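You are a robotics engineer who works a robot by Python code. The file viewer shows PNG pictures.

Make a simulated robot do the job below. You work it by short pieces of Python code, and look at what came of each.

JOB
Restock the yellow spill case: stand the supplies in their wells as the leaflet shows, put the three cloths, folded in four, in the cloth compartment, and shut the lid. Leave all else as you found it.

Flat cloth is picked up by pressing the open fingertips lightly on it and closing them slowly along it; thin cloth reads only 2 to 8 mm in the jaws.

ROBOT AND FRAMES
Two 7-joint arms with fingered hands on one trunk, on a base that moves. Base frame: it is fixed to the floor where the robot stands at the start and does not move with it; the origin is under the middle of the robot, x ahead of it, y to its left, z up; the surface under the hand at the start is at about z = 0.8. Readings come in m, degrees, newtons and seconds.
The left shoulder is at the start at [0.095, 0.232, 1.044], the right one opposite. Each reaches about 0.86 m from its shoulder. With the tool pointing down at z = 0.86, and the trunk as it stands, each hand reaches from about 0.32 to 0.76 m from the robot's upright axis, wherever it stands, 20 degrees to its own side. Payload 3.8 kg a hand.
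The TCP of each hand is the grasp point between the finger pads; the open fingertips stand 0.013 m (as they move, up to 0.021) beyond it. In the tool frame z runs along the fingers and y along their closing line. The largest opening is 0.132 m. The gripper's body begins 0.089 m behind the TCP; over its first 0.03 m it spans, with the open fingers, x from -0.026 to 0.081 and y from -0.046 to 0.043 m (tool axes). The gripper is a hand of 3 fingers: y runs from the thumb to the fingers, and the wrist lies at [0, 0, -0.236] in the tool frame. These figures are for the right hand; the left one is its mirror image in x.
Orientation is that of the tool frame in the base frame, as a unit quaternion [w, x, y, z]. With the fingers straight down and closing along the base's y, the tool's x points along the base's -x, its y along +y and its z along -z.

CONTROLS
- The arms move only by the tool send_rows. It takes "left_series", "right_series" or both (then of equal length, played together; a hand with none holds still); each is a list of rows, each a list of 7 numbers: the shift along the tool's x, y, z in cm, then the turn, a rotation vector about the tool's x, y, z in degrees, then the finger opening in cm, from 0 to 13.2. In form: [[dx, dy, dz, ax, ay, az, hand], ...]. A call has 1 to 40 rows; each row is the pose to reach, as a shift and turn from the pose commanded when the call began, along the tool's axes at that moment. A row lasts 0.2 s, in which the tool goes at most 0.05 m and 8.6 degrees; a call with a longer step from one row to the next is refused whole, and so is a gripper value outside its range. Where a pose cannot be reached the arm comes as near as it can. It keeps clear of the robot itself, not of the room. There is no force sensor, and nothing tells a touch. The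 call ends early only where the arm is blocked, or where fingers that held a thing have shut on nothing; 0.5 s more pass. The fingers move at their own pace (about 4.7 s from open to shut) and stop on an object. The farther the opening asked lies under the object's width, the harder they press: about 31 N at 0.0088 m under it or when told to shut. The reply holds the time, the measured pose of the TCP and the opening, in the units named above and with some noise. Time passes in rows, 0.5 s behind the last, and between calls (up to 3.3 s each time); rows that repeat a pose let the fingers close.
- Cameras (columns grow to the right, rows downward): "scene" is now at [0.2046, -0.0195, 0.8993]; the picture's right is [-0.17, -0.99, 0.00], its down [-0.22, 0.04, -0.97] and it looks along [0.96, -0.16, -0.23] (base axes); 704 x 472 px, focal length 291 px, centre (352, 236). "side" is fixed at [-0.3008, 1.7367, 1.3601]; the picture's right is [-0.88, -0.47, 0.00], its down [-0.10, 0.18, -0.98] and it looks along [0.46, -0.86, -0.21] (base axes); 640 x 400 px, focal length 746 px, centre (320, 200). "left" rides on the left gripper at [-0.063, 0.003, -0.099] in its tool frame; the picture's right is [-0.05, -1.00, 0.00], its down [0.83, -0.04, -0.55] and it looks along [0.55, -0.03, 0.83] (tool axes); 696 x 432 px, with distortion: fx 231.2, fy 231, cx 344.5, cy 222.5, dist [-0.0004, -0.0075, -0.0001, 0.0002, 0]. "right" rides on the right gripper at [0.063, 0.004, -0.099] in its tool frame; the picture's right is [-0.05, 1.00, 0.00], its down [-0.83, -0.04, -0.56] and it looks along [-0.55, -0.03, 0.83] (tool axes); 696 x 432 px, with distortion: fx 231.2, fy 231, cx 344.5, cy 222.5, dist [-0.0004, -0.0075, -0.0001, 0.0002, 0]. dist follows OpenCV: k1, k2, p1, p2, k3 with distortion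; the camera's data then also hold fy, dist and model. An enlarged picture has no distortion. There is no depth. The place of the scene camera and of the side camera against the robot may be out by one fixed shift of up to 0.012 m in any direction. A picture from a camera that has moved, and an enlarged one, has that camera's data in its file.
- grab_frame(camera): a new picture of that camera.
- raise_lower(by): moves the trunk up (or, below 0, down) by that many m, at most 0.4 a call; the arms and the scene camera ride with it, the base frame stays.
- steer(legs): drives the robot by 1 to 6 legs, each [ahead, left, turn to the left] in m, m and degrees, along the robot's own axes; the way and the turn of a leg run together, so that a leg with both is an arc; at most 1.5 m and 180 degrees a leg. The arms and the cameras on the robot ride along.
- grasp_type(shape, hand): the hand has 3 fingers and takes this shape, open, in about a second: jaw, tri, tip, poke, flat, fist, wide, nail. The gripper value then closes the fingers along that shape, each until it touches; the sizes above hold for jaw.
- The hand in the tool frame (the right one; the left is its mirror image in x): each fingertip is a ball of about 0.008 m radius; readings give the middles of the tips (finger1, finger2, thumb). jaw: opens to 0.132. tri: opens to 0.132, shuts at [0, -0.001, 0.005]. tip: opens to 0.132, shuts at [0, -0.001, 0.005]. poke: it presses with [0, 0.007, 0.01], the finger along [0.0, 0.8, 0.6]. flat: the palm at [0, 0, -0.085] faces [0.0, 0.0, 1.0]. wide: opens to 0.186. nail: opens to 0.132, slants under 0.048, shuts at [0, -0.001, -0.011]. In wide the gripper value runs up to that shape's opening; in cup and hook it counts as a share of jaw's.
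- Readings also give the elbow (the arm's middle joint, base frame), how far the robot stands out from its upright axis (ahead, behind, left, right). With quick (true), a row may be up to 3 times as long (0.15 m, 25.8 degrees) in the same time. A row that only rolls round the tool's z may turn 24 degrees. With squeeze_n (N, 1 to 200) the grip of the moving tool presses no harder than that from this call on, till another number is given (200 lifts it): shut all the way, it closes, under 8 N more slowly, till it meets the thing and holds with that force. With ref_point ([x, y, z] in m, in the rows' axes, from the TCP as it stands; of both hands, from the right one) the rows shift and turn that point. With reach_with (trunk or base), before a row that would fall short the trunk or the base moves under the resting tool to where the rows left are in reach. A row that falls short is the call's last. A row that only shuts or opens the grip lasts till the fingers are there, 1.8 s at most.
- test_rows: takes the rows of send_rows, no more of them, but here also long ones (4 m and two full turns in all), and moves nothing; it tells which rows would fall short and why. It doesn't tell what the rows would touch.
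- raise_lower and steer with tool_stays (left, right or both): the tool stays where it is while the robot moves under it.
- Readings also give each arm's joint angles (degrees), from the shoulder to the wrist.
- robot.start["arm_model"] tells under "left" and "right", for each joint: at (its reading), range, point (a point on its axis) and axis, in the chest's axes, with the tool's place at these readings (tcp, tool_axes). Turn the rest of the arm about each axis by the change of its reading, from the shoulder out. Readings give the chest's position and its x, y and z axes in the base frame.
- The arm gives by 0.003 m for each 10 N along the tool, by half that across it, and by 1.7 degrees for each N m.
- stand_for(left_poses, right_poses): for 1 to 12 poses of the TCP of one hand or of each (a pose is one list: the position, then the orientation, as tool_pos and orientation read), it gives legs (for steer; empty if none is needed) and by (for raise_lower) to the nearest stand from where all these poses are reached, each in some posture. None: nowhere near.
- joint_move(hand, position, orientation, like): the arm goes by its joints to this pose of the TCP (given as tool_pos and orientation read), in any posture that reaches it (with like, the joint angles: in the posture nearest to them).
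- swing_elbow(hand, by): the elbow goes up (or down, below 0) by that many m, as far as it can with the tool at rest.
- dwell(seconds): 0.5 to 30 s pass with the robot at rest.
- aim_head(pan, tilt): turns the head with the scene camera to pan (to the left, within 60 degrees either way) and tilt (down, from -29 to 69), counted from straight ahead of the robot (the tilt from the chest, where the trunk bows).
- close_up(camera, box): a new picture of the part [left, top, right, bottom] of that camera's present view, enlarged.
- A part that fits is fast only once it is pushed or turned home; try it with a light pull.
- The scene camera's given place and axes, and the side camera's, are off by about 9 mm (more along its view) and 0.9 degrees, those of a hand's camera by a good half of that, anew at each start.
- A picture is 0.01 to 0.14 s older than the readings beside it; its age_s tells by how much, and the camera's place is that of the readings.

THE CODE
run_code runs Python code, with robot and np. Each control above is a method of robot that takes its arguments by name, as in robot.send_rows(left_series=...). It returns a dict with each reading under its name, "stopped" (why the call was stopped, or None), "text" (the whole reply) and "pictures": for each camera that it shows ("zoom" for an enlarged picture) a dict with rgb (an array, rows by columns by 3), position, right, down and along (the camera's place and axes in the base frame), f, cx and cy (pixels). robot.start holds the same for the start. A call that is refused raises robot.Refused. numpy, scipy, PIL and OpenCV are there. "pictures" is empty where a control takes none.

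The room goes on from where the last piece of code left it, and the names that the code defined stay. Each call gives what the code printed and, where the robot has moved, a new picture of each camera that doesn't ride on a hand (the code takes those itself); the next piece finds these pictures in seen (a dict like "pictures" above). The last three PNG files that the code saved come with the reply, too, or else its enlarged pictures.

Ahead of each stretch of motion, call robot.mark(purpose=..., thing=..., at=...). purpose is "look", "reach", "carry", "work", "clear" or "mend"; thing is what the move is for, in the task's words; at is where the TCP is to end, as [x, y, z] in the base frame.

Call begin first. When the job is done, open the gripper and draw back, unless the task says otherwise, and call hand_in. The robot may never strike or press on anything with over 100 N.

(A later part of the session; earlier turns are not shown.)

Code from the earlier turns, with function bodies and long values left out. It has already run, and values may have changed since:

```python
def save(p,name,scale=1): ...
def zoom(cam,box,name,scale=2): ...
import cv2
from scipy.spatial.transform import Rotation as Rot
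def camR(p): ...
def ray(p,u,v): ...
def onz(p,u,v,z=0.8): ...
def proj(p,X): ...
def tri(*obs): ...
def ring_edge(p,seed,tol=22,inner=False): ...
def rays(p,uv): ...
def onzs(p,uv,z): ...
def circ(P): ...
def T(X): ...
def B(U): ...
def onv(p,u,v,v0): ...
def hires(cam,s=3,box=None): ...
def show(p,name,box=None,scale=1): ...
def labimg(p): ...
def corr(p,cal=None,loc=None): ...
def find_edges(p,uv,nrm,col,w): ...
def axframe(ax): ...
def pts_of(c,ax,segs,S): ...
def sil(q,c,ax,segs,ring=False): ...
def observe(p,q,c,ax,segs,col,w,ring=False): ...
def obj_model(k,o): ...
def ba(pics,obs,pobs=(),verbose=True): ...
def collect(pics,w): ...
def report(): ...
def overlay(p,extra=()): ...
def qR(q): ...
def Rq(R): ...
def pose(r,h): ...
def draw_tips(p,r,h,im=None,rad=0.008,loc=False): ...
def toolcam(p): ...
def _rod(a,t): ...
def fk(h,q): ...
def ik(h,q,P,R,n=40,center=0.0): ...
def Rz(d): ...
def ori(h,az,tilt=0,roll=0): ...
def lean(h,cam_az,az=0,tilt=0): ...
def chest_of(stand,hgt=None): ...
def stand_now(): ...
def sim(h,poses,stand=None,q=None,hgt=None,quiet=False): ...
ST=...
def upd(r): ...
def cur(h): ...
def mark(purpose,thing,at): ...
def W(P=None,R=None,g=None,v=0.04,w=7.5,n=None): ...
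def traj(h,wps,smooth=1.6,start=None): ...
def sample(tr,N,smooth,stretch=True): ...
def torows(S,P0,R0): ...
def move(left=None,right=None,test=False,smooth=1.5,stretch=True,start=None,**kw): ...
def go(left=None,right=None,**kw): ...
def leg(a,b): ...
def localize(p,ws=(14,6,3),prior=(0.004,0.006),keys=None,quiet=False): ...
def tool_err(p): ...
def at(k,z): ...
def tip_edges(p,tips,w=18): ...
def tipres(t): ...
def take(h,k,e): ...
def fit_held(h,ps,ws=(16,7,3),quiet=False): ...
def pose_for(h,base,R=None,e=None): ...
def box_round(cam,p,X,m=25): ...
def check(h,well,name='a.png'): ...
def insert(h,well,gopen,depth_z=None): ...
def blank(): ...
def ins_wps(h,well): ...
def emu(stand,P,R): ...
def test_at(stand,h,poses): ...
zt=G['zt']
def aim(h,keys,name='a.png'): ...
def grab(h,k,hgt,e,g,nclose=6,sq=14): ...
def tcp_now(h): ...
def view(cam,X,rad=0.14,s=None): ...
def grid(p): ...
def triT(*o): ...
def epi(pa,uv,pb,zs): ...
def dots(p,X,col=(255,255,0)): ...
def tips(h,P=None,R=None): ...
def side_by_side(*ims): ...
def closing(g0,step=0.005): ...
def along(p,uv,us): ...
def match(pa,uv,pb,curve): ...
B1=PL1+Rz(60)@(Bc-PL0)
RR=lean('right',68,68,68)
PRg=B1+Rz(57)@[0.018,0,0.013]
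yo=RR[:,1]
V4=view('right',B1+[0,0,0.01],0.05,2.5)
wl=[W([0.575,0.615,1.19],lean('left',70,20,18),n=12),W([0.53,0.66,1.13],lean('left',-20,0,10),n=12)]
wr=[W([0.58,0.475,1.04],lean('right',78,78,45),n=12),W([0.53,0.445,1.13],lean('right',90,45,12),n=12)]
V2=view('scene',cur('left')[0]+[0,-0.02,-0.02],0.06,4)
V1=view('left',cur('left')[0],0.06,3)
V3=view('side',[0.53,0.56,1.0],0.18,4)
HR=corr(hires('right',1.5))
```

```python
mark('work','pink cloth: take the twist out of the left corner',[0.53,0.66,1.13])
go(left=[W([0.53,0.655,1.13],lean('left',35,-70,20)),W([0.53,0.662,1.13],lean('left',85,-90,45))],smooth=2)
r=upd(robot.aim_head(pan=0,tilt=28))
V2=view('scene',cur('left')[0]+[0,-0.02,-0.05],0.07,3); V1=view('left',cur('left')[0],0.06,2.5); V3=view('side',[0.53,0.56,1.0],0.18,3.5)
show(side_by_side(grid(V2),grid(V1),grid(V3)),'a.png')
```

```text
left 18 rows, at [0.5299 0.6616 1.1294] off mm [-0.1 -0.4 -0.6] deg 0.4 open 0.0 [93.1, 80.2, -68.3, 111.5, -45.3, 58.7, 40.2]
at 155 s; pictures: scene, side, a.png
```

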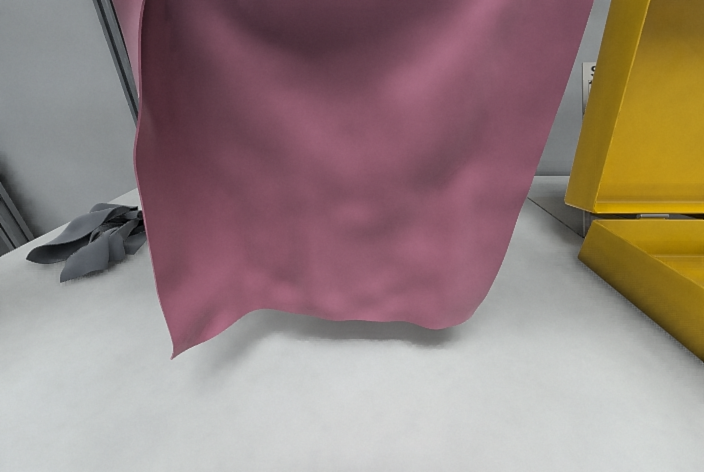

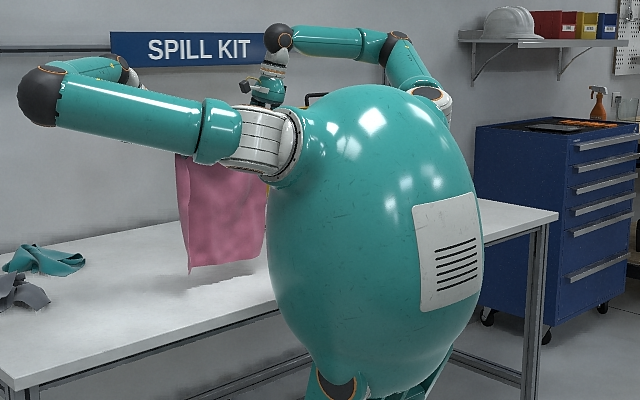

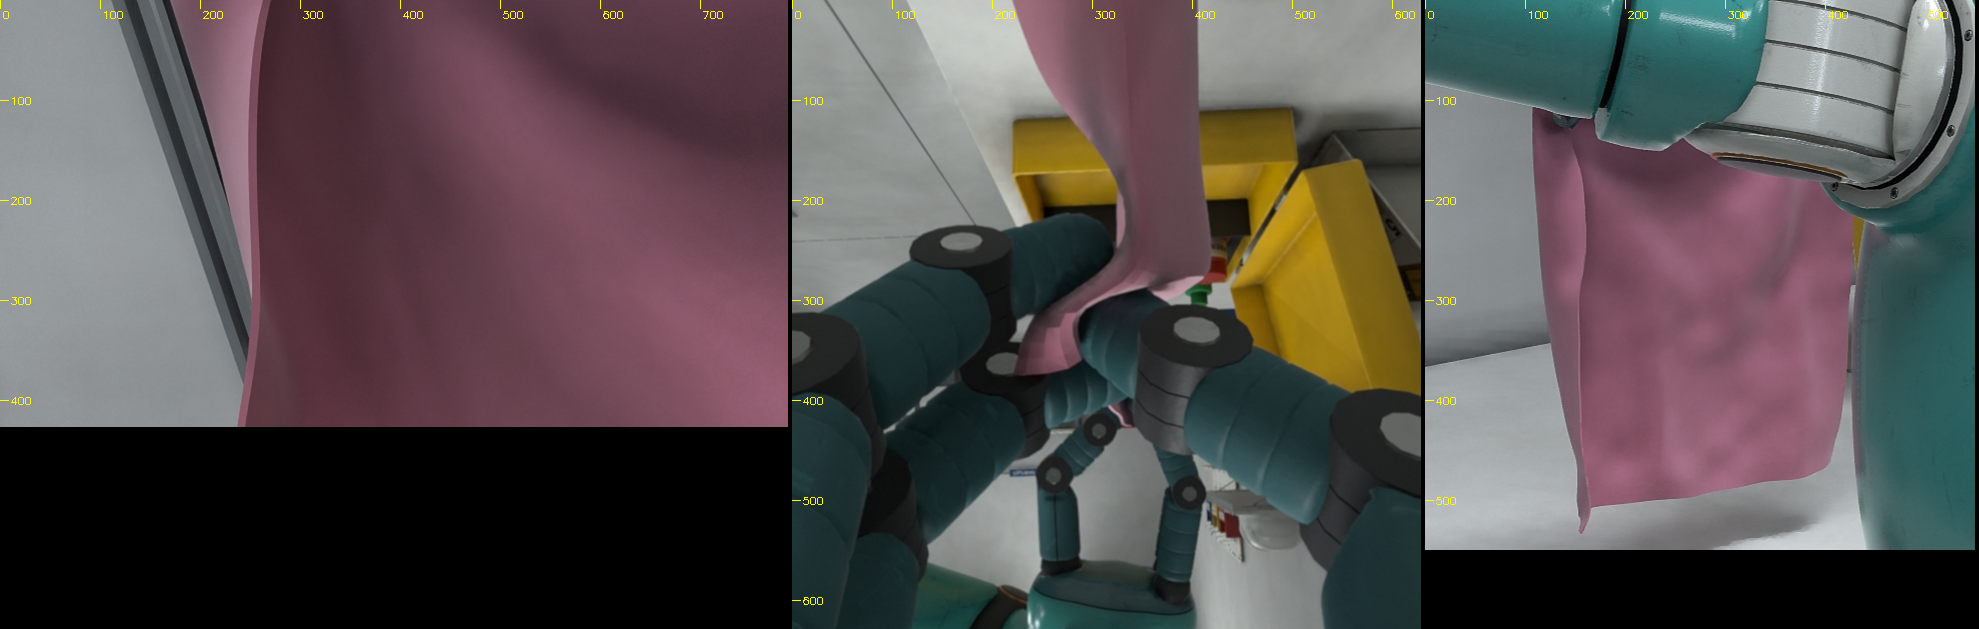

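```python
HS=corr(hires('scene',2)); HR=corr(hires('right',1.5)); HL=corr(hires('left',1.5))
print(triT((HS,172*2,360*2),(V3,158,533)))
for uv in [(200,505),(260,497),(330,482),(385,469),(402,461)]: print(match(V3,uv,HS,np.array([(215,337),(255,310),(290,312),(335,321),(395,322),(440,329),(468,321),(485,298)])*2))
print(cur('left')[0],cur('right')[0],ST['left_fingertips'],ST['right_fingertips'])
show(side_by_side(grid(HR)[:,250:800],grid(HL)[:,250:800]),'a.png')
```

```text
(array([0.4833, 0.6901, 0.8635]), [0.0006, 0.0006])
(array([0.5431, 0.6167, 0.8532]), [0.0004, 0.0004])
(array([0.5326, 0.5763, 0.8525]), [0.0008, 0.0008])
(array([0.5301, 0.5197, 0.8515]), [0.0009, 0.0009])
(array([0.5206, 0.4781, 0.8535]), [0.0002, 0.0002])
(array([0.5261, 0.4585, 0.854 ]), [0.0, 0.0])
[0.5299 0.6616 1.1295] [0.5302 0.4462 1.1304] [[-0.0122, 0.0081, 0.005], [0.012, 0.0014, 0.0014], [-0.0005, 0.0004, -0.0004]] [[0.0122, 0.0031, 0.0054], [-0.0116, 0.0004, 0.0046], [-0.0006, -0.0057, 0.0043]]
at 155 s; pictures: a.png
```

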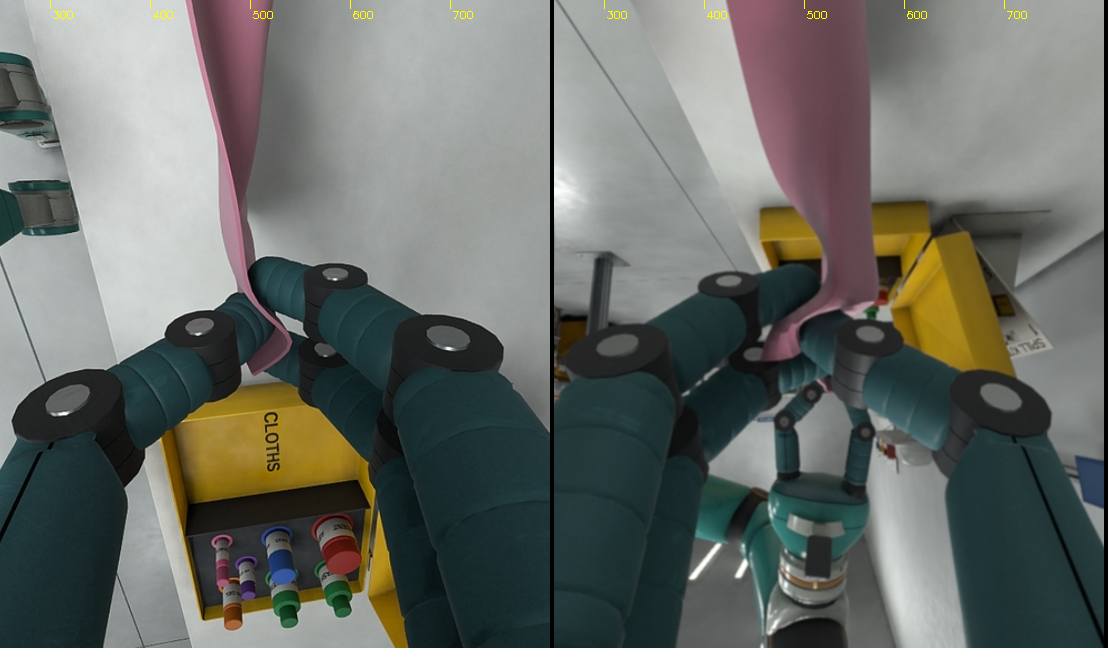

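```python
def both(pts,vl,vr,Rl=None,Rr=None,v=0.022):
    return [W([u,vl,z],Rl,v=v) for u,z in pts],[W([u,vr,z],Rr,v=v) for u,z in pts]
wl,wr=both([(0.485,1.095),(0.53,1.068),(0.655,0.965)],0.664,0.444)
mark('work','pink cloth: lay the lower half on the bench',[0.655,0.55,0.965])
go(left=wl,right=wr,smooth=2)
HS=corr(hires('scene',2)); show(grid(HS)[150:850,200:1250],'a.png')
```

```text
left 15 rows, at [0.6538 0.6635 0.9649] off mm [-1.2 -0.5 -0.1] deg 0.3 open 0.0 [80.3, 59.1, -73.8, 80.6, -49.4, 57.2, 17.9]
right 15 rows, at [0.6546 0.4446 0.9646] off mm [-0.4  0.6 -0.4] deg 0.1 open 0.0 [97.2, 51.7, -84.5, 89.7, 95.8, -69.3, 58.3]
at 159 s; pictures: scene, side, a.png
```

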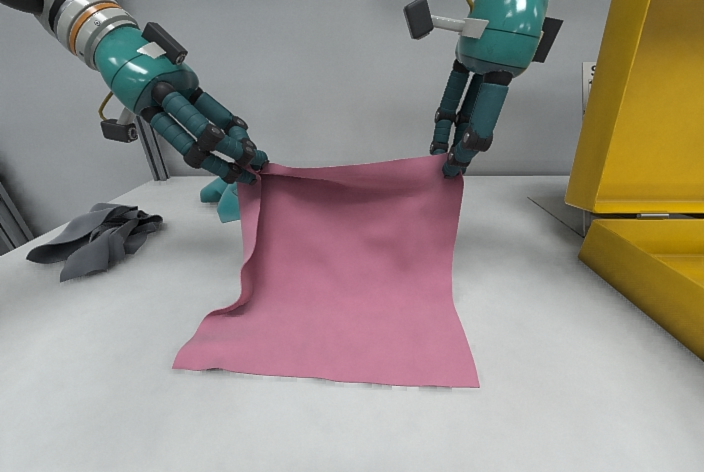

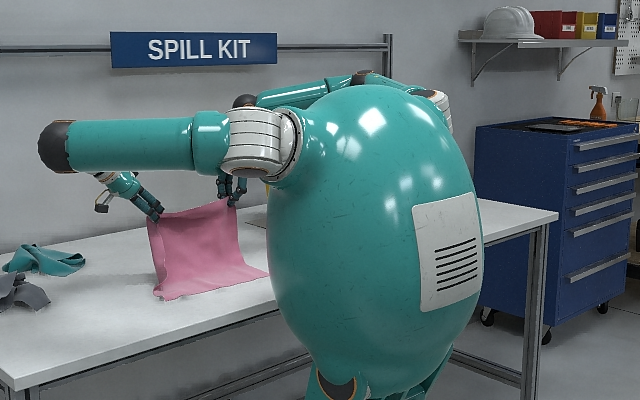

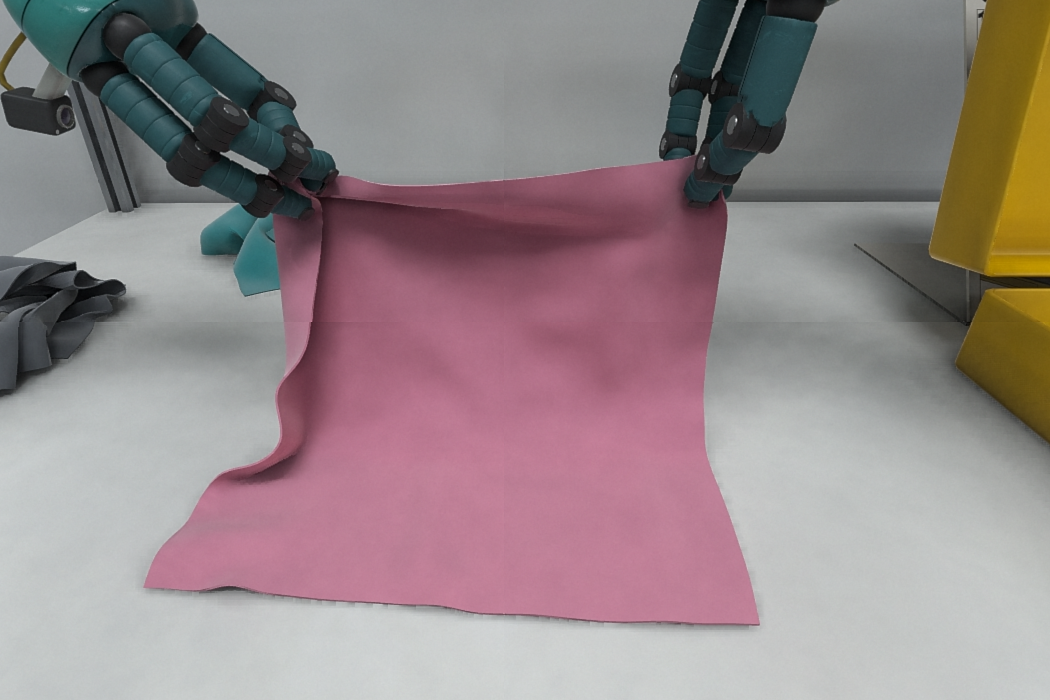

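```python
print(T(onzs(HS,[(345,738),(959,776),(640,756),(908,605),(420,625)],zt+0.002)))
V2=view('scene',cur('left')[0]+[0,0.0,-0.02],0.06,6); V3=view('side',cur('left')[0]+[0,0.0,-0.02],0.06,6); V1=view('left',cur('left')[0],0.06,2.5)
show(side_by_side(grid(V2),grid(V3),grid(V1)),'a.png')
```

```text
[[0.5184 0.7258 0.8054]
 [0.4965 0.4421 0.8054]
 [0.5076 0.5846 0.8054]
 [0.6076 0.4299 0.8054]
 [0.5938 0.722  0.8054]]
at 159 s; pictures: a.png
```

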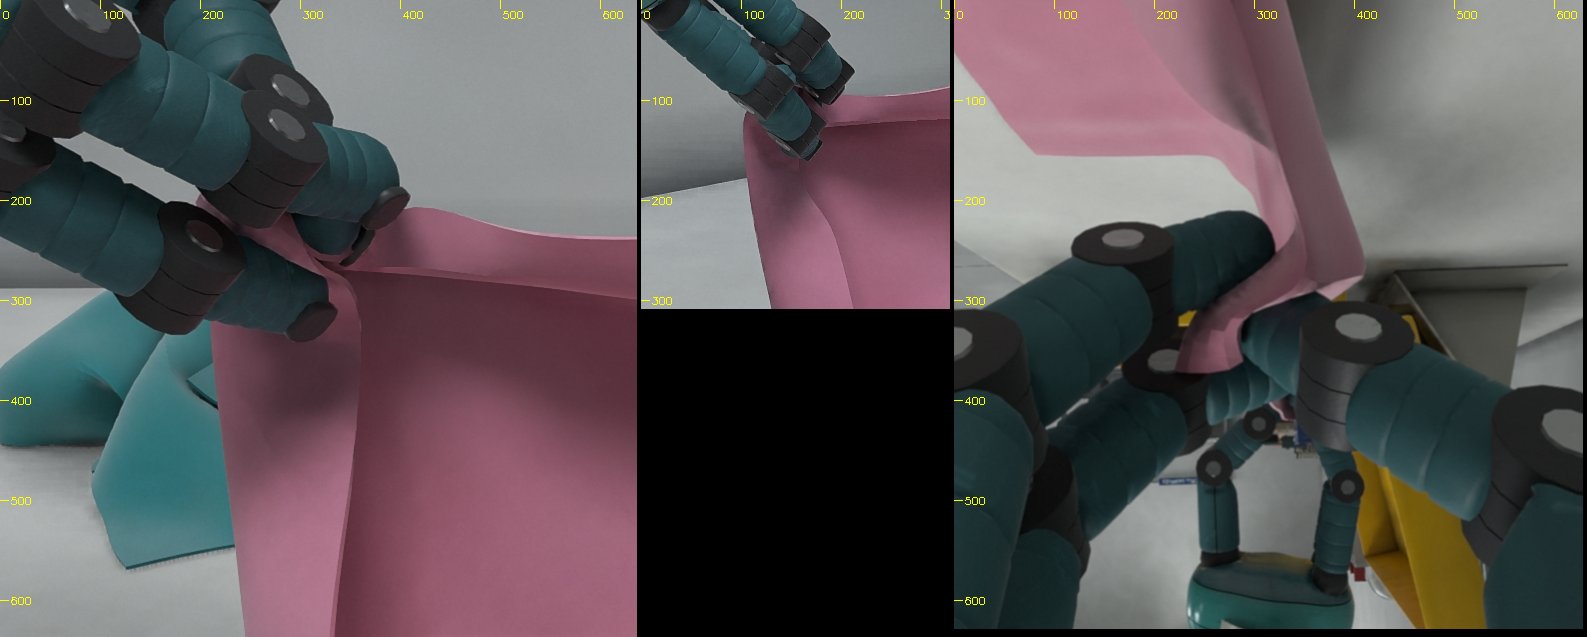

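```python
def Ry(d): return Rot.from_euler('y',-d,degrees=True).as_matrix()   # leans the fingers toward +u
RL0=lean('left',85,-90,45); 
wl=[W([0.64,0.668,0.945],v=0.02),W([0.605,0.675,0.925],Ry(8)@RL0,v=0.02),W([0.56,0.681,0.887],Ry(16)@RL0,v=0.02),W([0.524,0.684,0.842],Ry(22)@lean('left',85,-90,40),v=0.02)]
wr=[W([0.635,0.446,0.945],v=0.02),W([0.598,0.449,0.925],lean('right',88,25,16),v=0.02),W([0.55,0.453,0.885],lean('right',86,10,22),v=0.02),W([0.510,0.456,0.836],lean('right',86,5,28),v=0.02)]
mark('work','pink cloth: first fold',[0.515,0.57,0.84])
go(left=wl,right=wr,smooth=1.5)
HS=corr(hires('scene',2)); show(grid(HS)[350:900,200:1250],'a.png')
```

```text
left 12 rows, at [0.5235 0.6833 0.842 ] off mm [-0.5 -0.7  0. ] deg 0.8 open 0.0 [67.7, 73.8, -90.5, 119.3, -107.6, 15.5, 50.2]
right 12 rows, at [0.5091 0.4569 0.8371] off mm [-0.9  0.9  1.1] deg 0.3 open 0.0 [84.8, 48.0, -98.9, 129.2, 39.2, -74.6, 116.6]
at 162 s; pictures: scene, side, a.png
```

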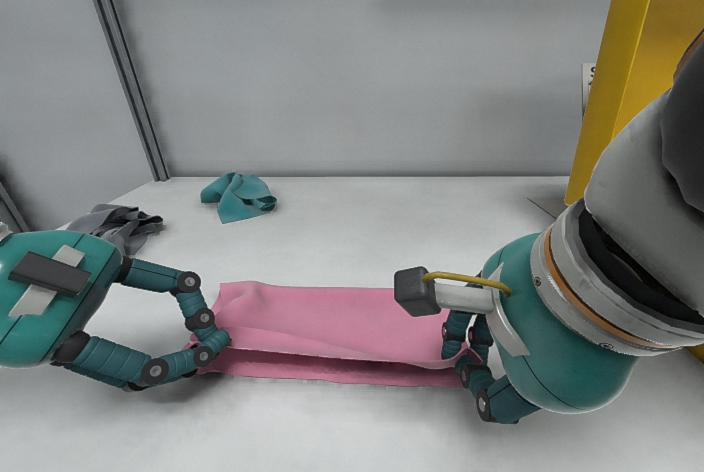

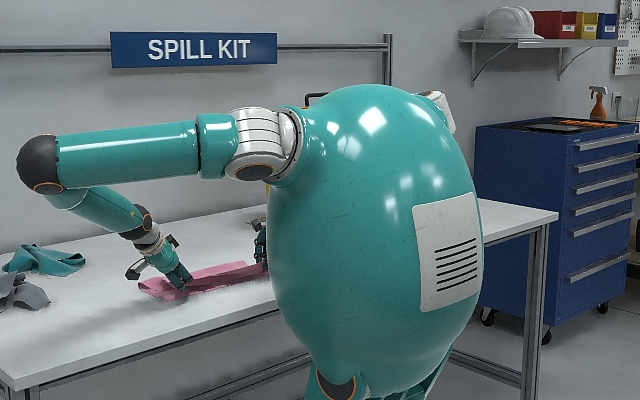

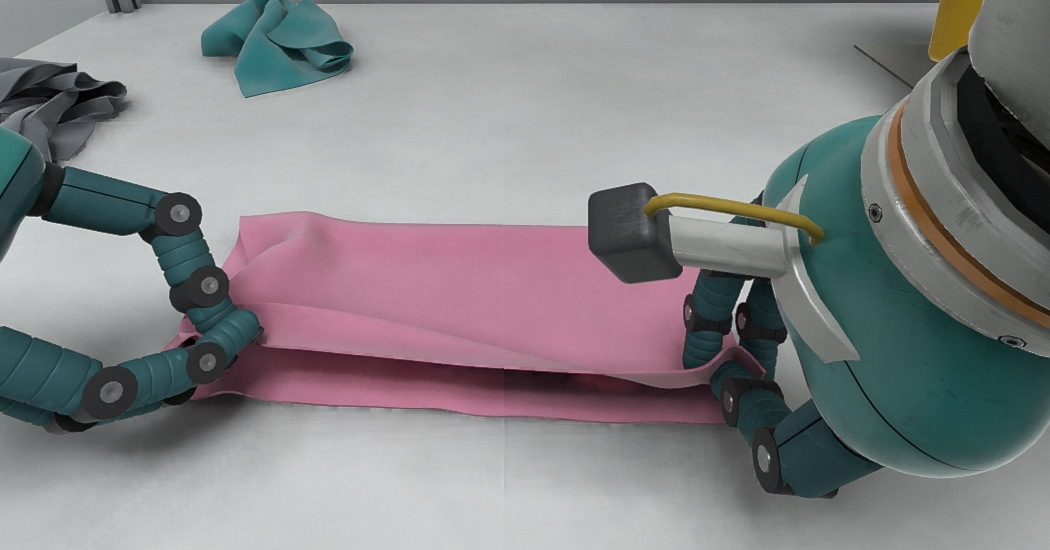

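```python
HR=corr(hires('right',1.5)); HL=corr(hires('left',1.5))
for z in (0.82,0.83,0.84): print(z,T(onzs(HS,[(470,696),(700,717),(800,724),(865,739)],z))[:,:2].ravel())
print('hem',T(onzs(HS,[(395,749),(640,759),(915,773)],zt+0.002))[:,:2].ravel())
show(side_by_side(grid(HR)[:500,150:900],grid(HL)[:500,150:900]),'a.png')
```

```text
0.82 [0.5311 0.6683 0.5181 0.5569 0.5138 0.5111 0.5058 0.4832]
0.83 [0.5226 0.6634 0.5101 0.5568 0.5061 0.513  0.4984 0.4864]
0.84 [0.5141 0.6584 0.5022 0.5567 0.4983 0.5149 0.491  0.4895]
hem [0.5134 0.7003 0.5072 0.5847 0.4992 0.4606]
at 162 s; pictures: a.png
```

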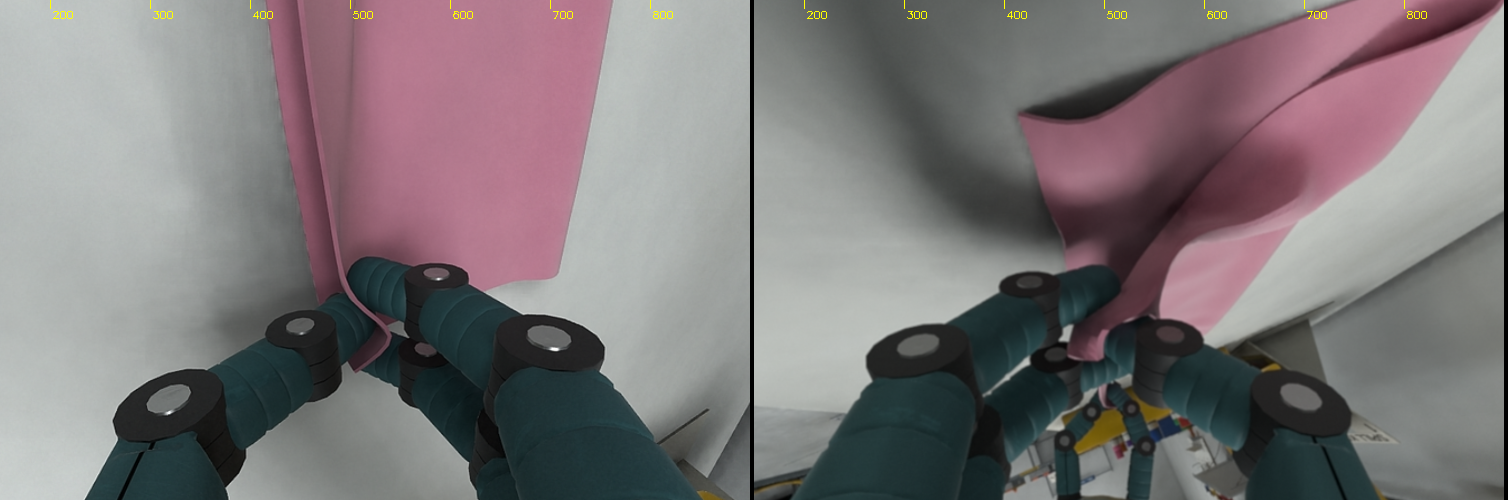

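```python
PL0,RL0=cur('left'); PR0,RR0=cur('right')
mark('clear','pink cloth',[0.52,0.57,0.93])
go(left=[W(PL0+[-0.002,0.006,0.002],g=0.05,n=6),W(PL0+[-0.012,0.045,0.02],v=0.02),W([0.54,0.76,0.93],lean('left',88,-90,20))],
   right=[W(PR0+[-0.001,0,0.002],g=0.05,n=6),W(PR0+[-0.012,-0.03,0.025],v=0.02),W([0.54,0.40,0.93],lean('right',88,60,10))],stretch=False)
HS=corr(hires('scene',2)); show(grid(HS)[350:900,200:1250],'a.png')
HL=corr(hires('left',1.5)); HR=corr(hires('right',1.5));show(side_by_side(grid(HL)[:450,150:900],grid(HR)[:450,150:900]),'b.png')
```

```text
left 14 rows, at [0.5398 0.7607 0.9313] off mm [-0.2  0.7  1.3] deg 0.5 open 0.0507 [91.6, 77.2, -92.0, 111.5, -70.7, 55.9, 43.6]
right 14 rows, at [0.5405 0.3988 0.9302] off mm [ 0.5 -1.2  0.2] deg 0.4 open 0.0507 [96.9, 66.4, -92.4, 116.4, 92.5, -62.0, 71.4]
at 166 s; pictures: scene, side, a.png, b.png
```

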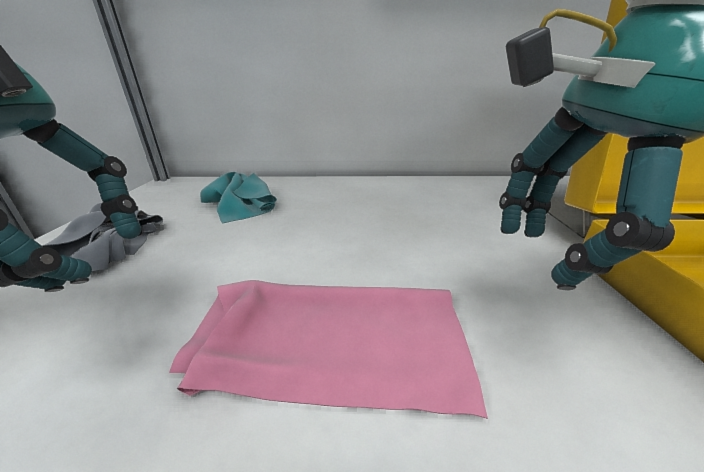

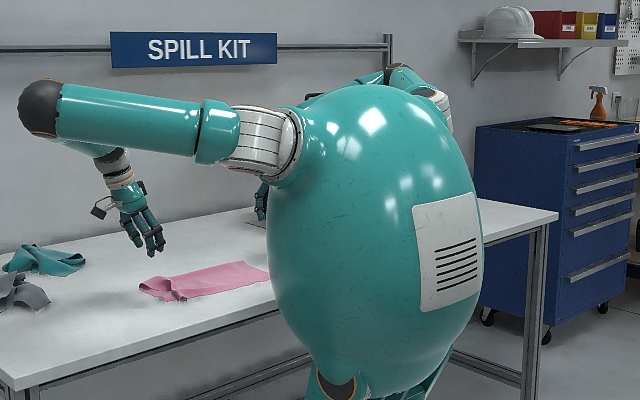

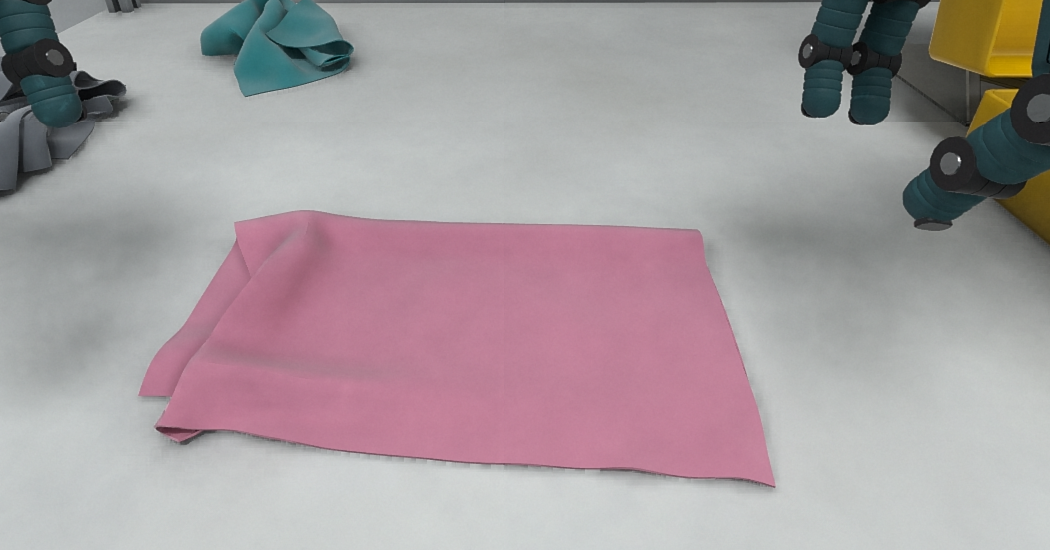

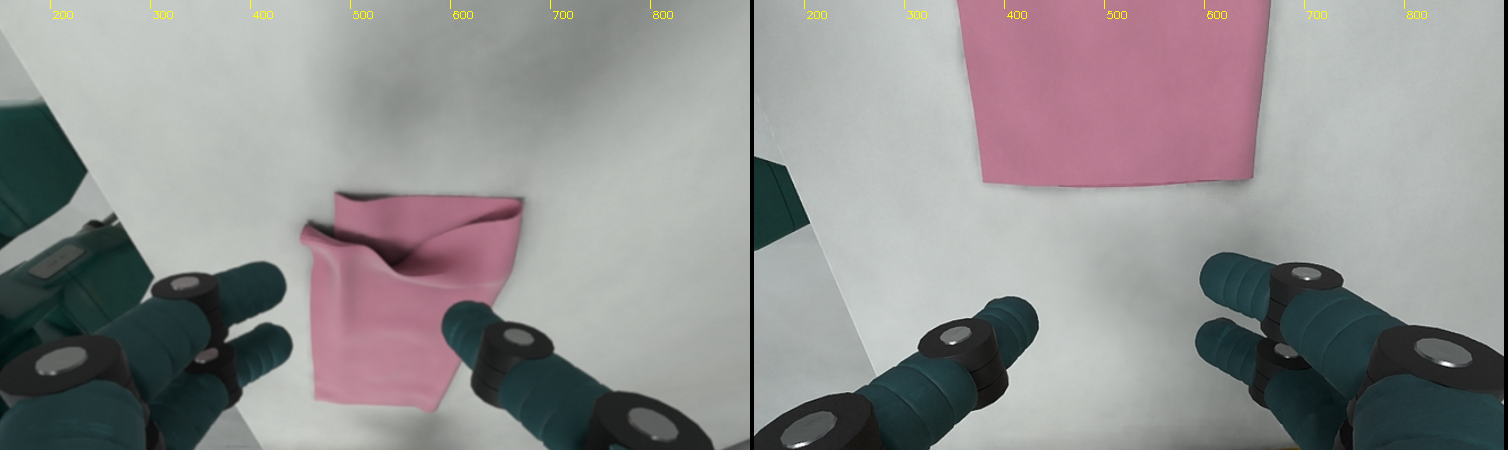

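```python
def ortho(p,u0,u1,v0,v1,z=None,res=0.0005):
    """top view: +u up, +v left, with a 5 cm grid"""
    z=zt+0.004 if z is None else z; us=np.arange(u1,u0,-res); vs=np.arange(v1,v0,-res); Vv,U=np.meshgrid(vs,us)
    uv=proj(p,B(np.stack([U,Vv,np.full_like(U,z)],-1).reshape(-1,3))).reshape(len(us),len(vs),2).astype(np.float32)-0.5
    im=cv2.remap(p['rgb'],uv[...,0],uv[...,1],cv2.INTER_LINEAR)
    for u in np.arange(np.ceil(u0*20)/20,u1,0.05):
        y=int(round((u1-u)/res)); cv2.putText(im,'%.2f'%u,(2,y-2),0,0.4,(0,0,200),1)
        for v in np.arange(np.ceil(v0*20)/20,v1,0.05): x=int(round((v1-v)/res)); cv2.drawMarker(im,(x,y),(0,0,200),cv2.MARKER_CROSS,7,1)
    for v in np.arange(np.ceil(v0*20)/20,v1,0.05): cv2.putText(im,'%.2f'%v,(int(round((v1-v)/res))-14,12),0,0.4,(0,0,200),1)
    return im
V1=view('left',[0.56,0.70,0.81],0.10,4); V3=view('side',[0.55,0.70,0.82],0.09,6)
show(np.vstack([side_by_side(ortho(HS,0.44,0.70,0.40,0.78)),]),'a.png'); show(side_by_side(grid(V1),grid(V3)),'b.png')
```

```text
at 166 s; pictures: a.png, b.png
```

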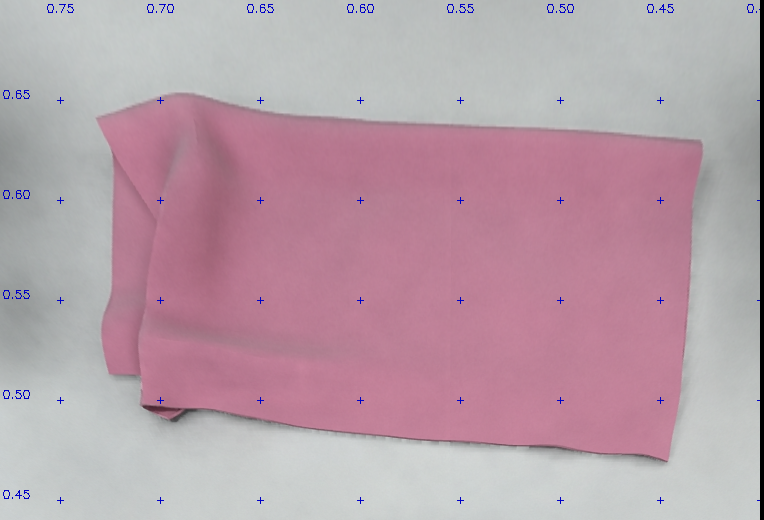

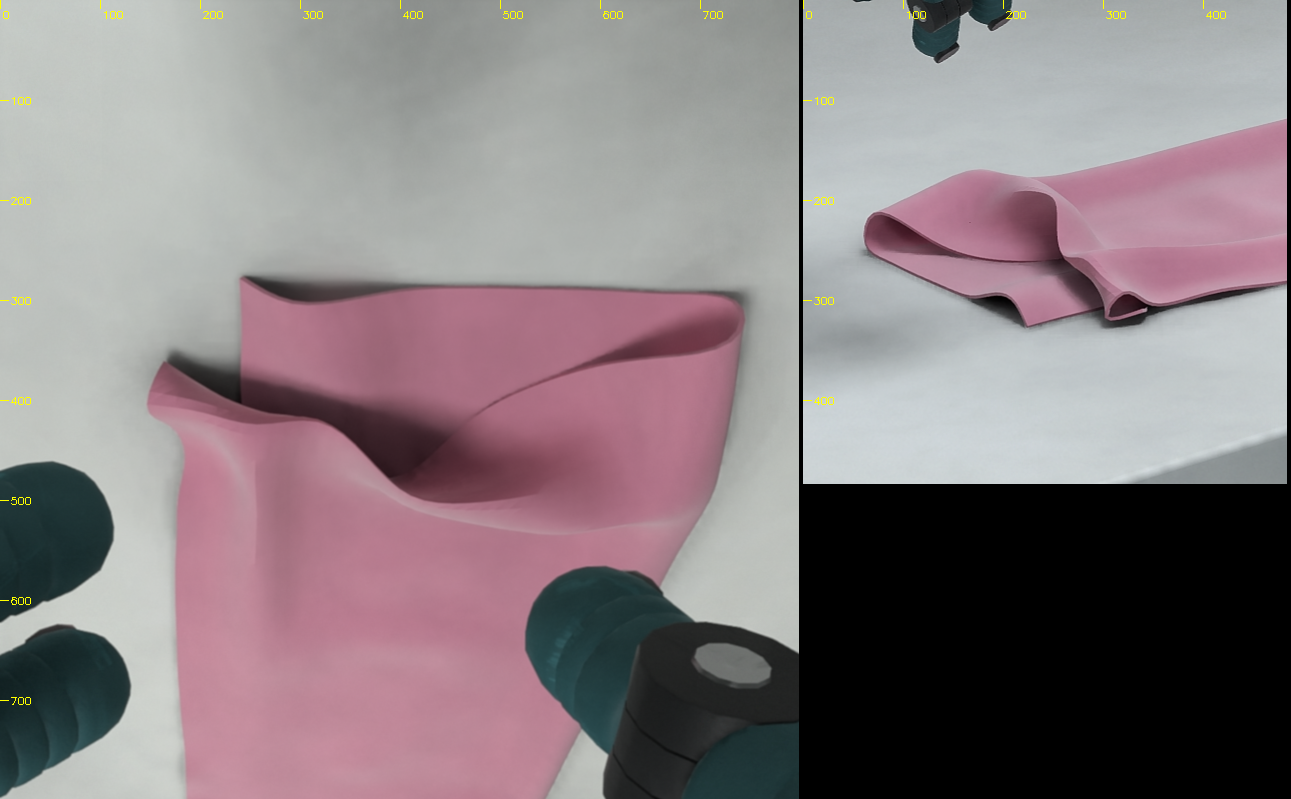

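```python
PL=np.array([0.498,0.665,0.8162]); PR=np.array([0.482,0.468,0.8172]); RL=lean('left',84); RR=lean('right',86)
mark('mend','pink cloth: pinch the top layer',PL)
go(left=[W(PL+[0,0.015,0.04],RL,0.028),W(PL,v=0.014),W(n=1)]+closing(0.028),right=[W(PR+[0,-0.01,0.04],RR,0.028),W(PR,v=0.014),W(n=1)]+closing(0.028),smooth=1.0,squeeze_n=25)
print(ST['left_fingertips'],ST['right_fingertips'])
def pinch_pics(hs=('left','right'),rad=0.05): return side_by_side(*[grid(view(h,cur(h)[0],rad,2.2)) for h in hs])
show(pinch_pics(),'a.png')
```

```text
left 15 rows, at [0.4977 0.665  0.816 ] off mm [-0.3  0.  -0.2] deg 0.3 open 0.0044 [93.1, 46.9, -103.0, 110.8, -97.5, 60.4, 78.0]
right 15 rows, at [0.4821 0.4683 0.8171] off mm [ 0.1  0.3 -0.1] deg 0.1 open 0.0 [91.2, 44.0, -99.5, 112.3, 80.2, -63.9, 93.1]
[[-0.012, 0.0051, 0.0026], [0.0116, 0.005, 0.0025], [0.0006, -0.0034, 0.0007]] [[0.0125, 0.0, 0.0041], [-0.0116, 0.0005, 0.0047], [-0.0001, -0.0015, 0.0032]]
at 172 s; pictures: scene, side, a.png
```

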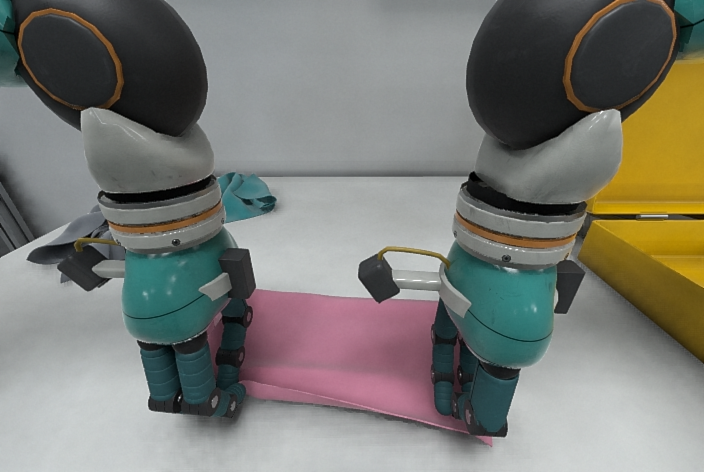

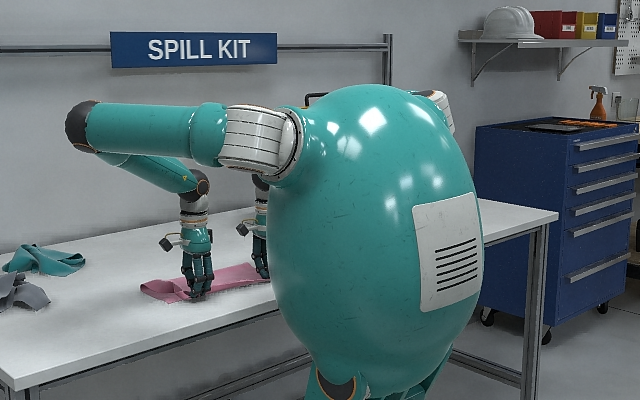

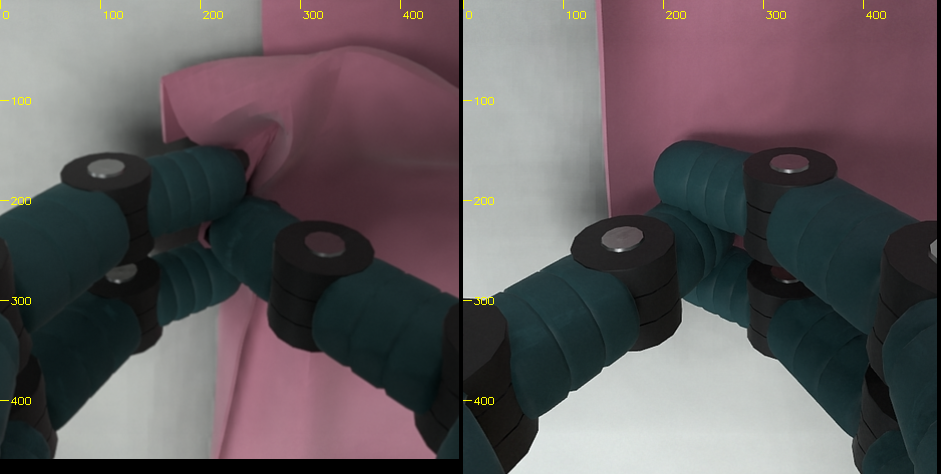

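```python
HS=corr(hires('scene',2)); HR=corr(hires('right',2))
show(side_by_side(ortho(HS,0.42,0.68,0.40,0.76),ortho(HR,0.42,0.68,0.40,0.60)),'a.png')
```

```text
at 172 s; pictures: a.png
```

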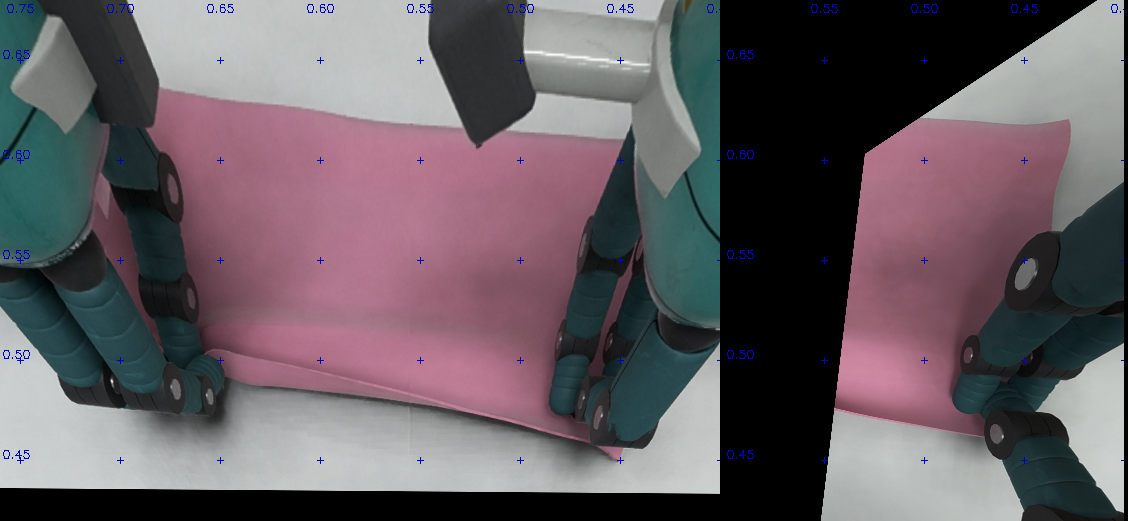

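```python
PR=np.array([0.4645,0.480,0.8168]); RR=lean('right',170)
mark('mend','pink cloth: pinch the top layer',PR)
go(right=[W(cur('right')[0]+[0,0,0.02],v=0.02),W(PR+[0,0,0.022],RR,0.032,w=8.3)],smooth=1.0)
HS=corr(hires('scene',2)); HR=corr(hires('right',2))
a=ortho(HS,0.42,0.58,0.40,0.60); b=ortho(HR,0.42,0.58,0.40,0.60)
for im in (a,b):
    for t in tips('right',PR): cv2.circle(im,(int((0.60-t[1])/0.0005),int((0.58-t[0])/0.0005)),4,(255,255,0),-1)
show(side_by_side(a,b),'a.png')
```

```text
right 13 rows, at [0.4642 0.4795 0.838 ] off mm [-0.3 -0.5 -0.8] deg 0.3 open 0.0333 [96.8, 43.4, -102.2, 116.8, 82.1, -61.9, 14.4]
at 175 s; pictures: scene, side, a.png
```

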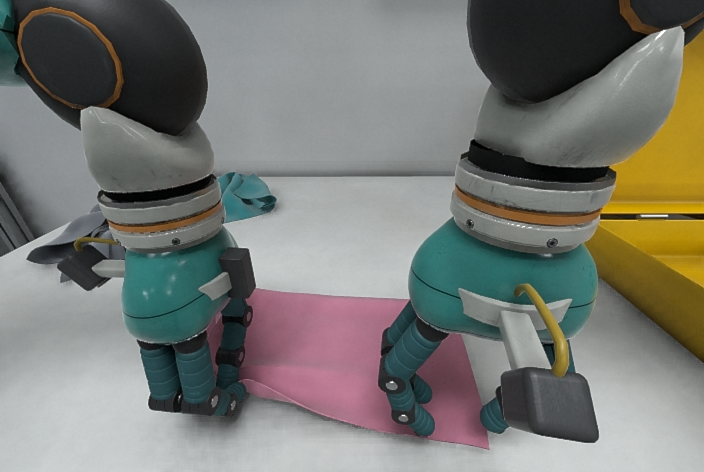

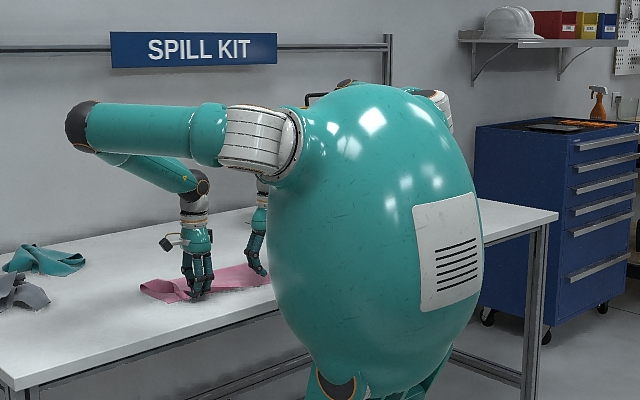

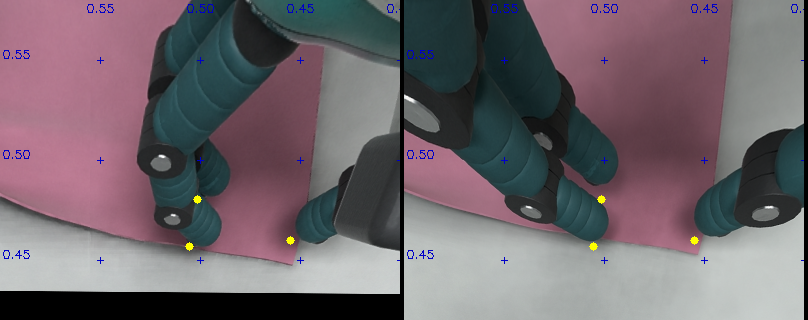

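```python
PR=np.array([0.4645,0.487,0.8168])
go(right=[W(PR+[0,0,0.01],v=0.014),W(PR,v=0.012),W(n=1)]+closing(0.032),smooth=1.0,squeeze_n=25)
print(ST['right_fingertips']); show(pinch_pics(),'a.png')
```

```text
right 12 rows, at [0.4647 0.4871 0.8173] off mm [0.2 0.1 0.5] deg 0.0 open 0.0 [94.7, 40.8, -102.9, 114.3, 79.9, -61.1, 15.2]
[[0.0118, 0.0024, 0.005], [-0.0118, 0.0011, 0.0041], [0.0006, -0.0005, 0.0036]]
at 179 s; pictures: scene, side, a.png
```

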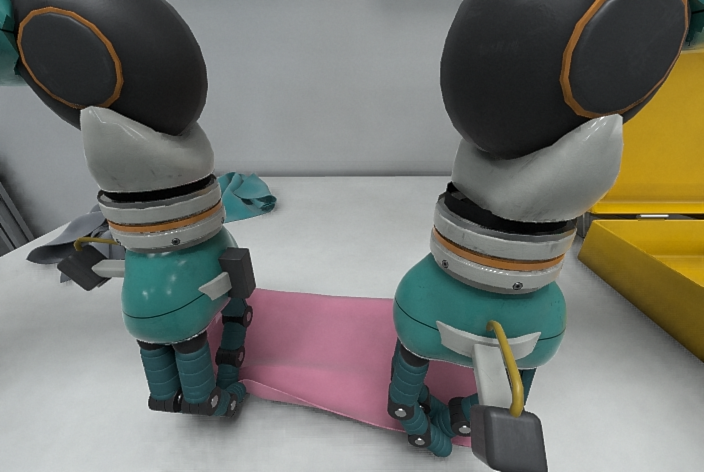

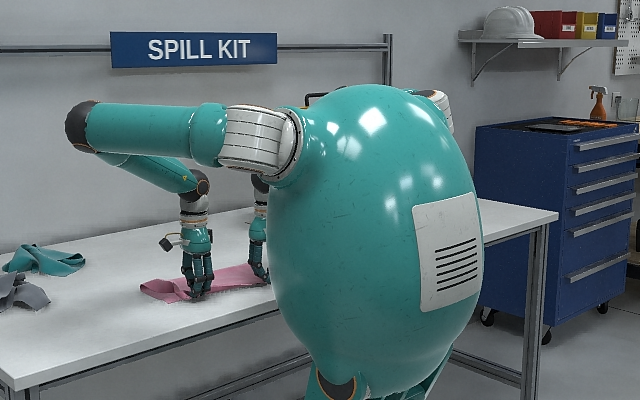

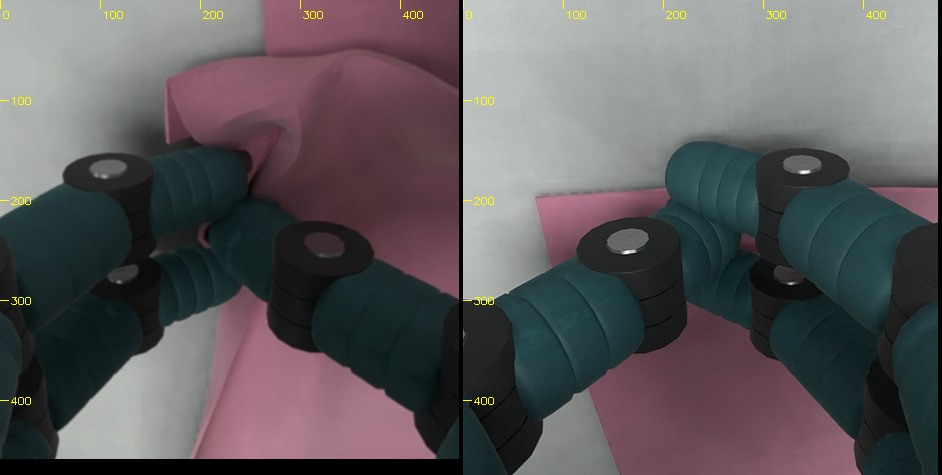

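```python
PR=np.array([0.4655,0.487,0.8115])
go(right=[W(cur('right')[0]+[0,0,0.003],g=0.033,n=7),W(PR,v=0.006),W(n=1)],smooth=1.0)
print(ST['right_fingertips'])
go(right=closing(0.033),smooth=1.0,squeeze_n=25)
print(ST['right_fingertips']); show(pinch_pics(),'a.png')
```

```text
right 11 rows, at [0.4657 0.4878 0.8167] off mm [0.2 0.8 5.2] deg 0.3 open 0.0343 [94.5, 40.5, -102.8, 113.9, 79.8, -61.2, 15.0]
[[0.0117, 0.0234, 0.0043], [-0.0123, 0.0244, 0.0045], [0.0005, -0.0256, 0.0041]]
right 9 rows, at [0.4669 0.4895 0.8153] off mm [ 1.2  1.6 -1.4] deg 0.5 open 0.0085 [94.3, 40.5, -102.9, 113.9, 79.3, -60.8, 15.1]
[[0.0122, 0.003, 0.0015], [-0.0116, 0.0107, 0.0027], [0.0006, -0.0019, -0.0017]]
at 185 s; pictures: scene, side, a.png
```

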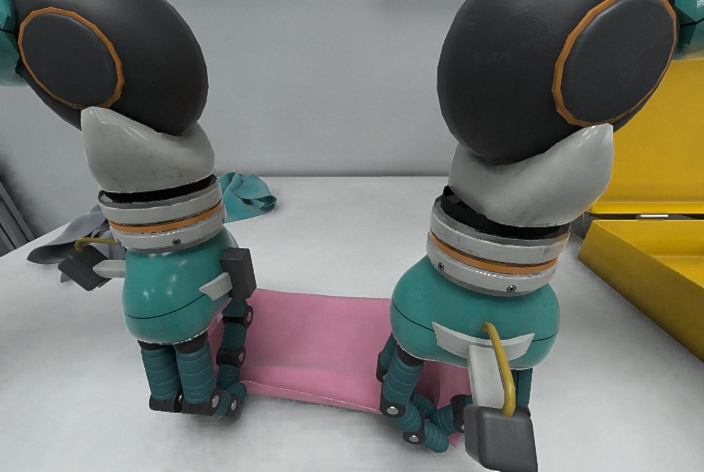

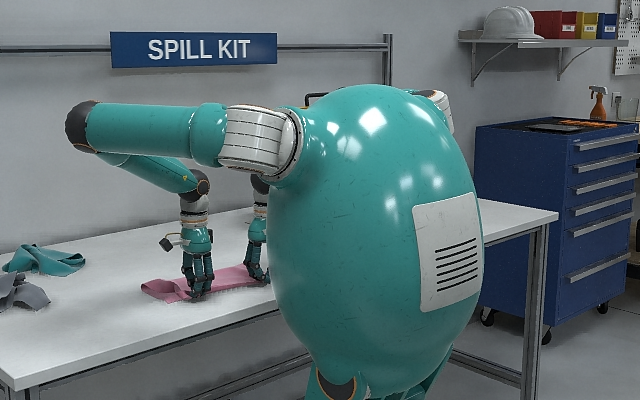

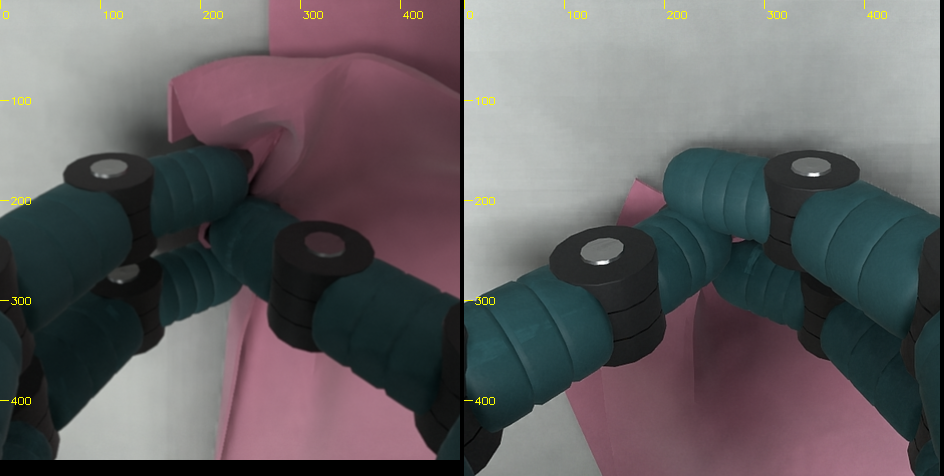

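```python
mark('mend','pink cloth: lift the top layer to free its rolled edge',[0.53,0.58,0.885])
go(left=[W([0.505,0.667,0.84],v=0.015),W([0.545,0.675,0.89],v=0.02)],right=[W([0.473,0.491,0.84],v=0.015),W([0.51,0.499,0.89],v=0.02)],start={'right':(PR,RR)})
HS=corr(hires('scene',2)); V3=view('side',[0.55,0.65,0.84],0.12,5); show(side_by_side(grid(HS)[480:900,280:1100],grid(V3)[100:]),'a.png')
```

```text
STOPPED: stopped in row 6 (right hand): the held thing left the tool; the commanded pose is now the measured one
left 7 rows, at [0.5332 0.6732 0.8737] off mm [-11.8  -1.8 -16.3] deg 0.2 open 0.0037 [97.7, 50.6, -98.8, 107.6, -88.3, 65.1, 69.2]
right 7 rows, at [0.4969 0.4961 0.8724] off mm [-13.1  -2.9 -17.6] deg 0.3 open 0.0 [100.0, 42.5, -98.8, 110.6, 90.1, -64.7, 7.5]
Traceback (most recent call last):
  File "code73", line 3, in <module>
    go(left=[W([0.505,0.667,0.84],v=0.015),W([0.545,0.675,0.89],v=0.02)],right=[W([0.473,0.491,0.84],v=0.015),W([0.51,0.499,0.89],v=0.02)],start={'right':(PR,RR)})
    ~~^^^^^^^^^^^^^^^^^^^^^^^^^^^^^^^^^^^^^^^^^^^^^^^^^^^^^^^^^^^^^^^^^^^^^^^^^^^^^^^^^^^^^^^^^^^^^^^^^^^^^^^^^^^^^^^^^^^^^^^^^^^^^^^^^^^^^^^^^^^^^^^^^^^^^^^^^^^^^
RuntimeError: stopped
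at 186 s; pictures: scene, side
```

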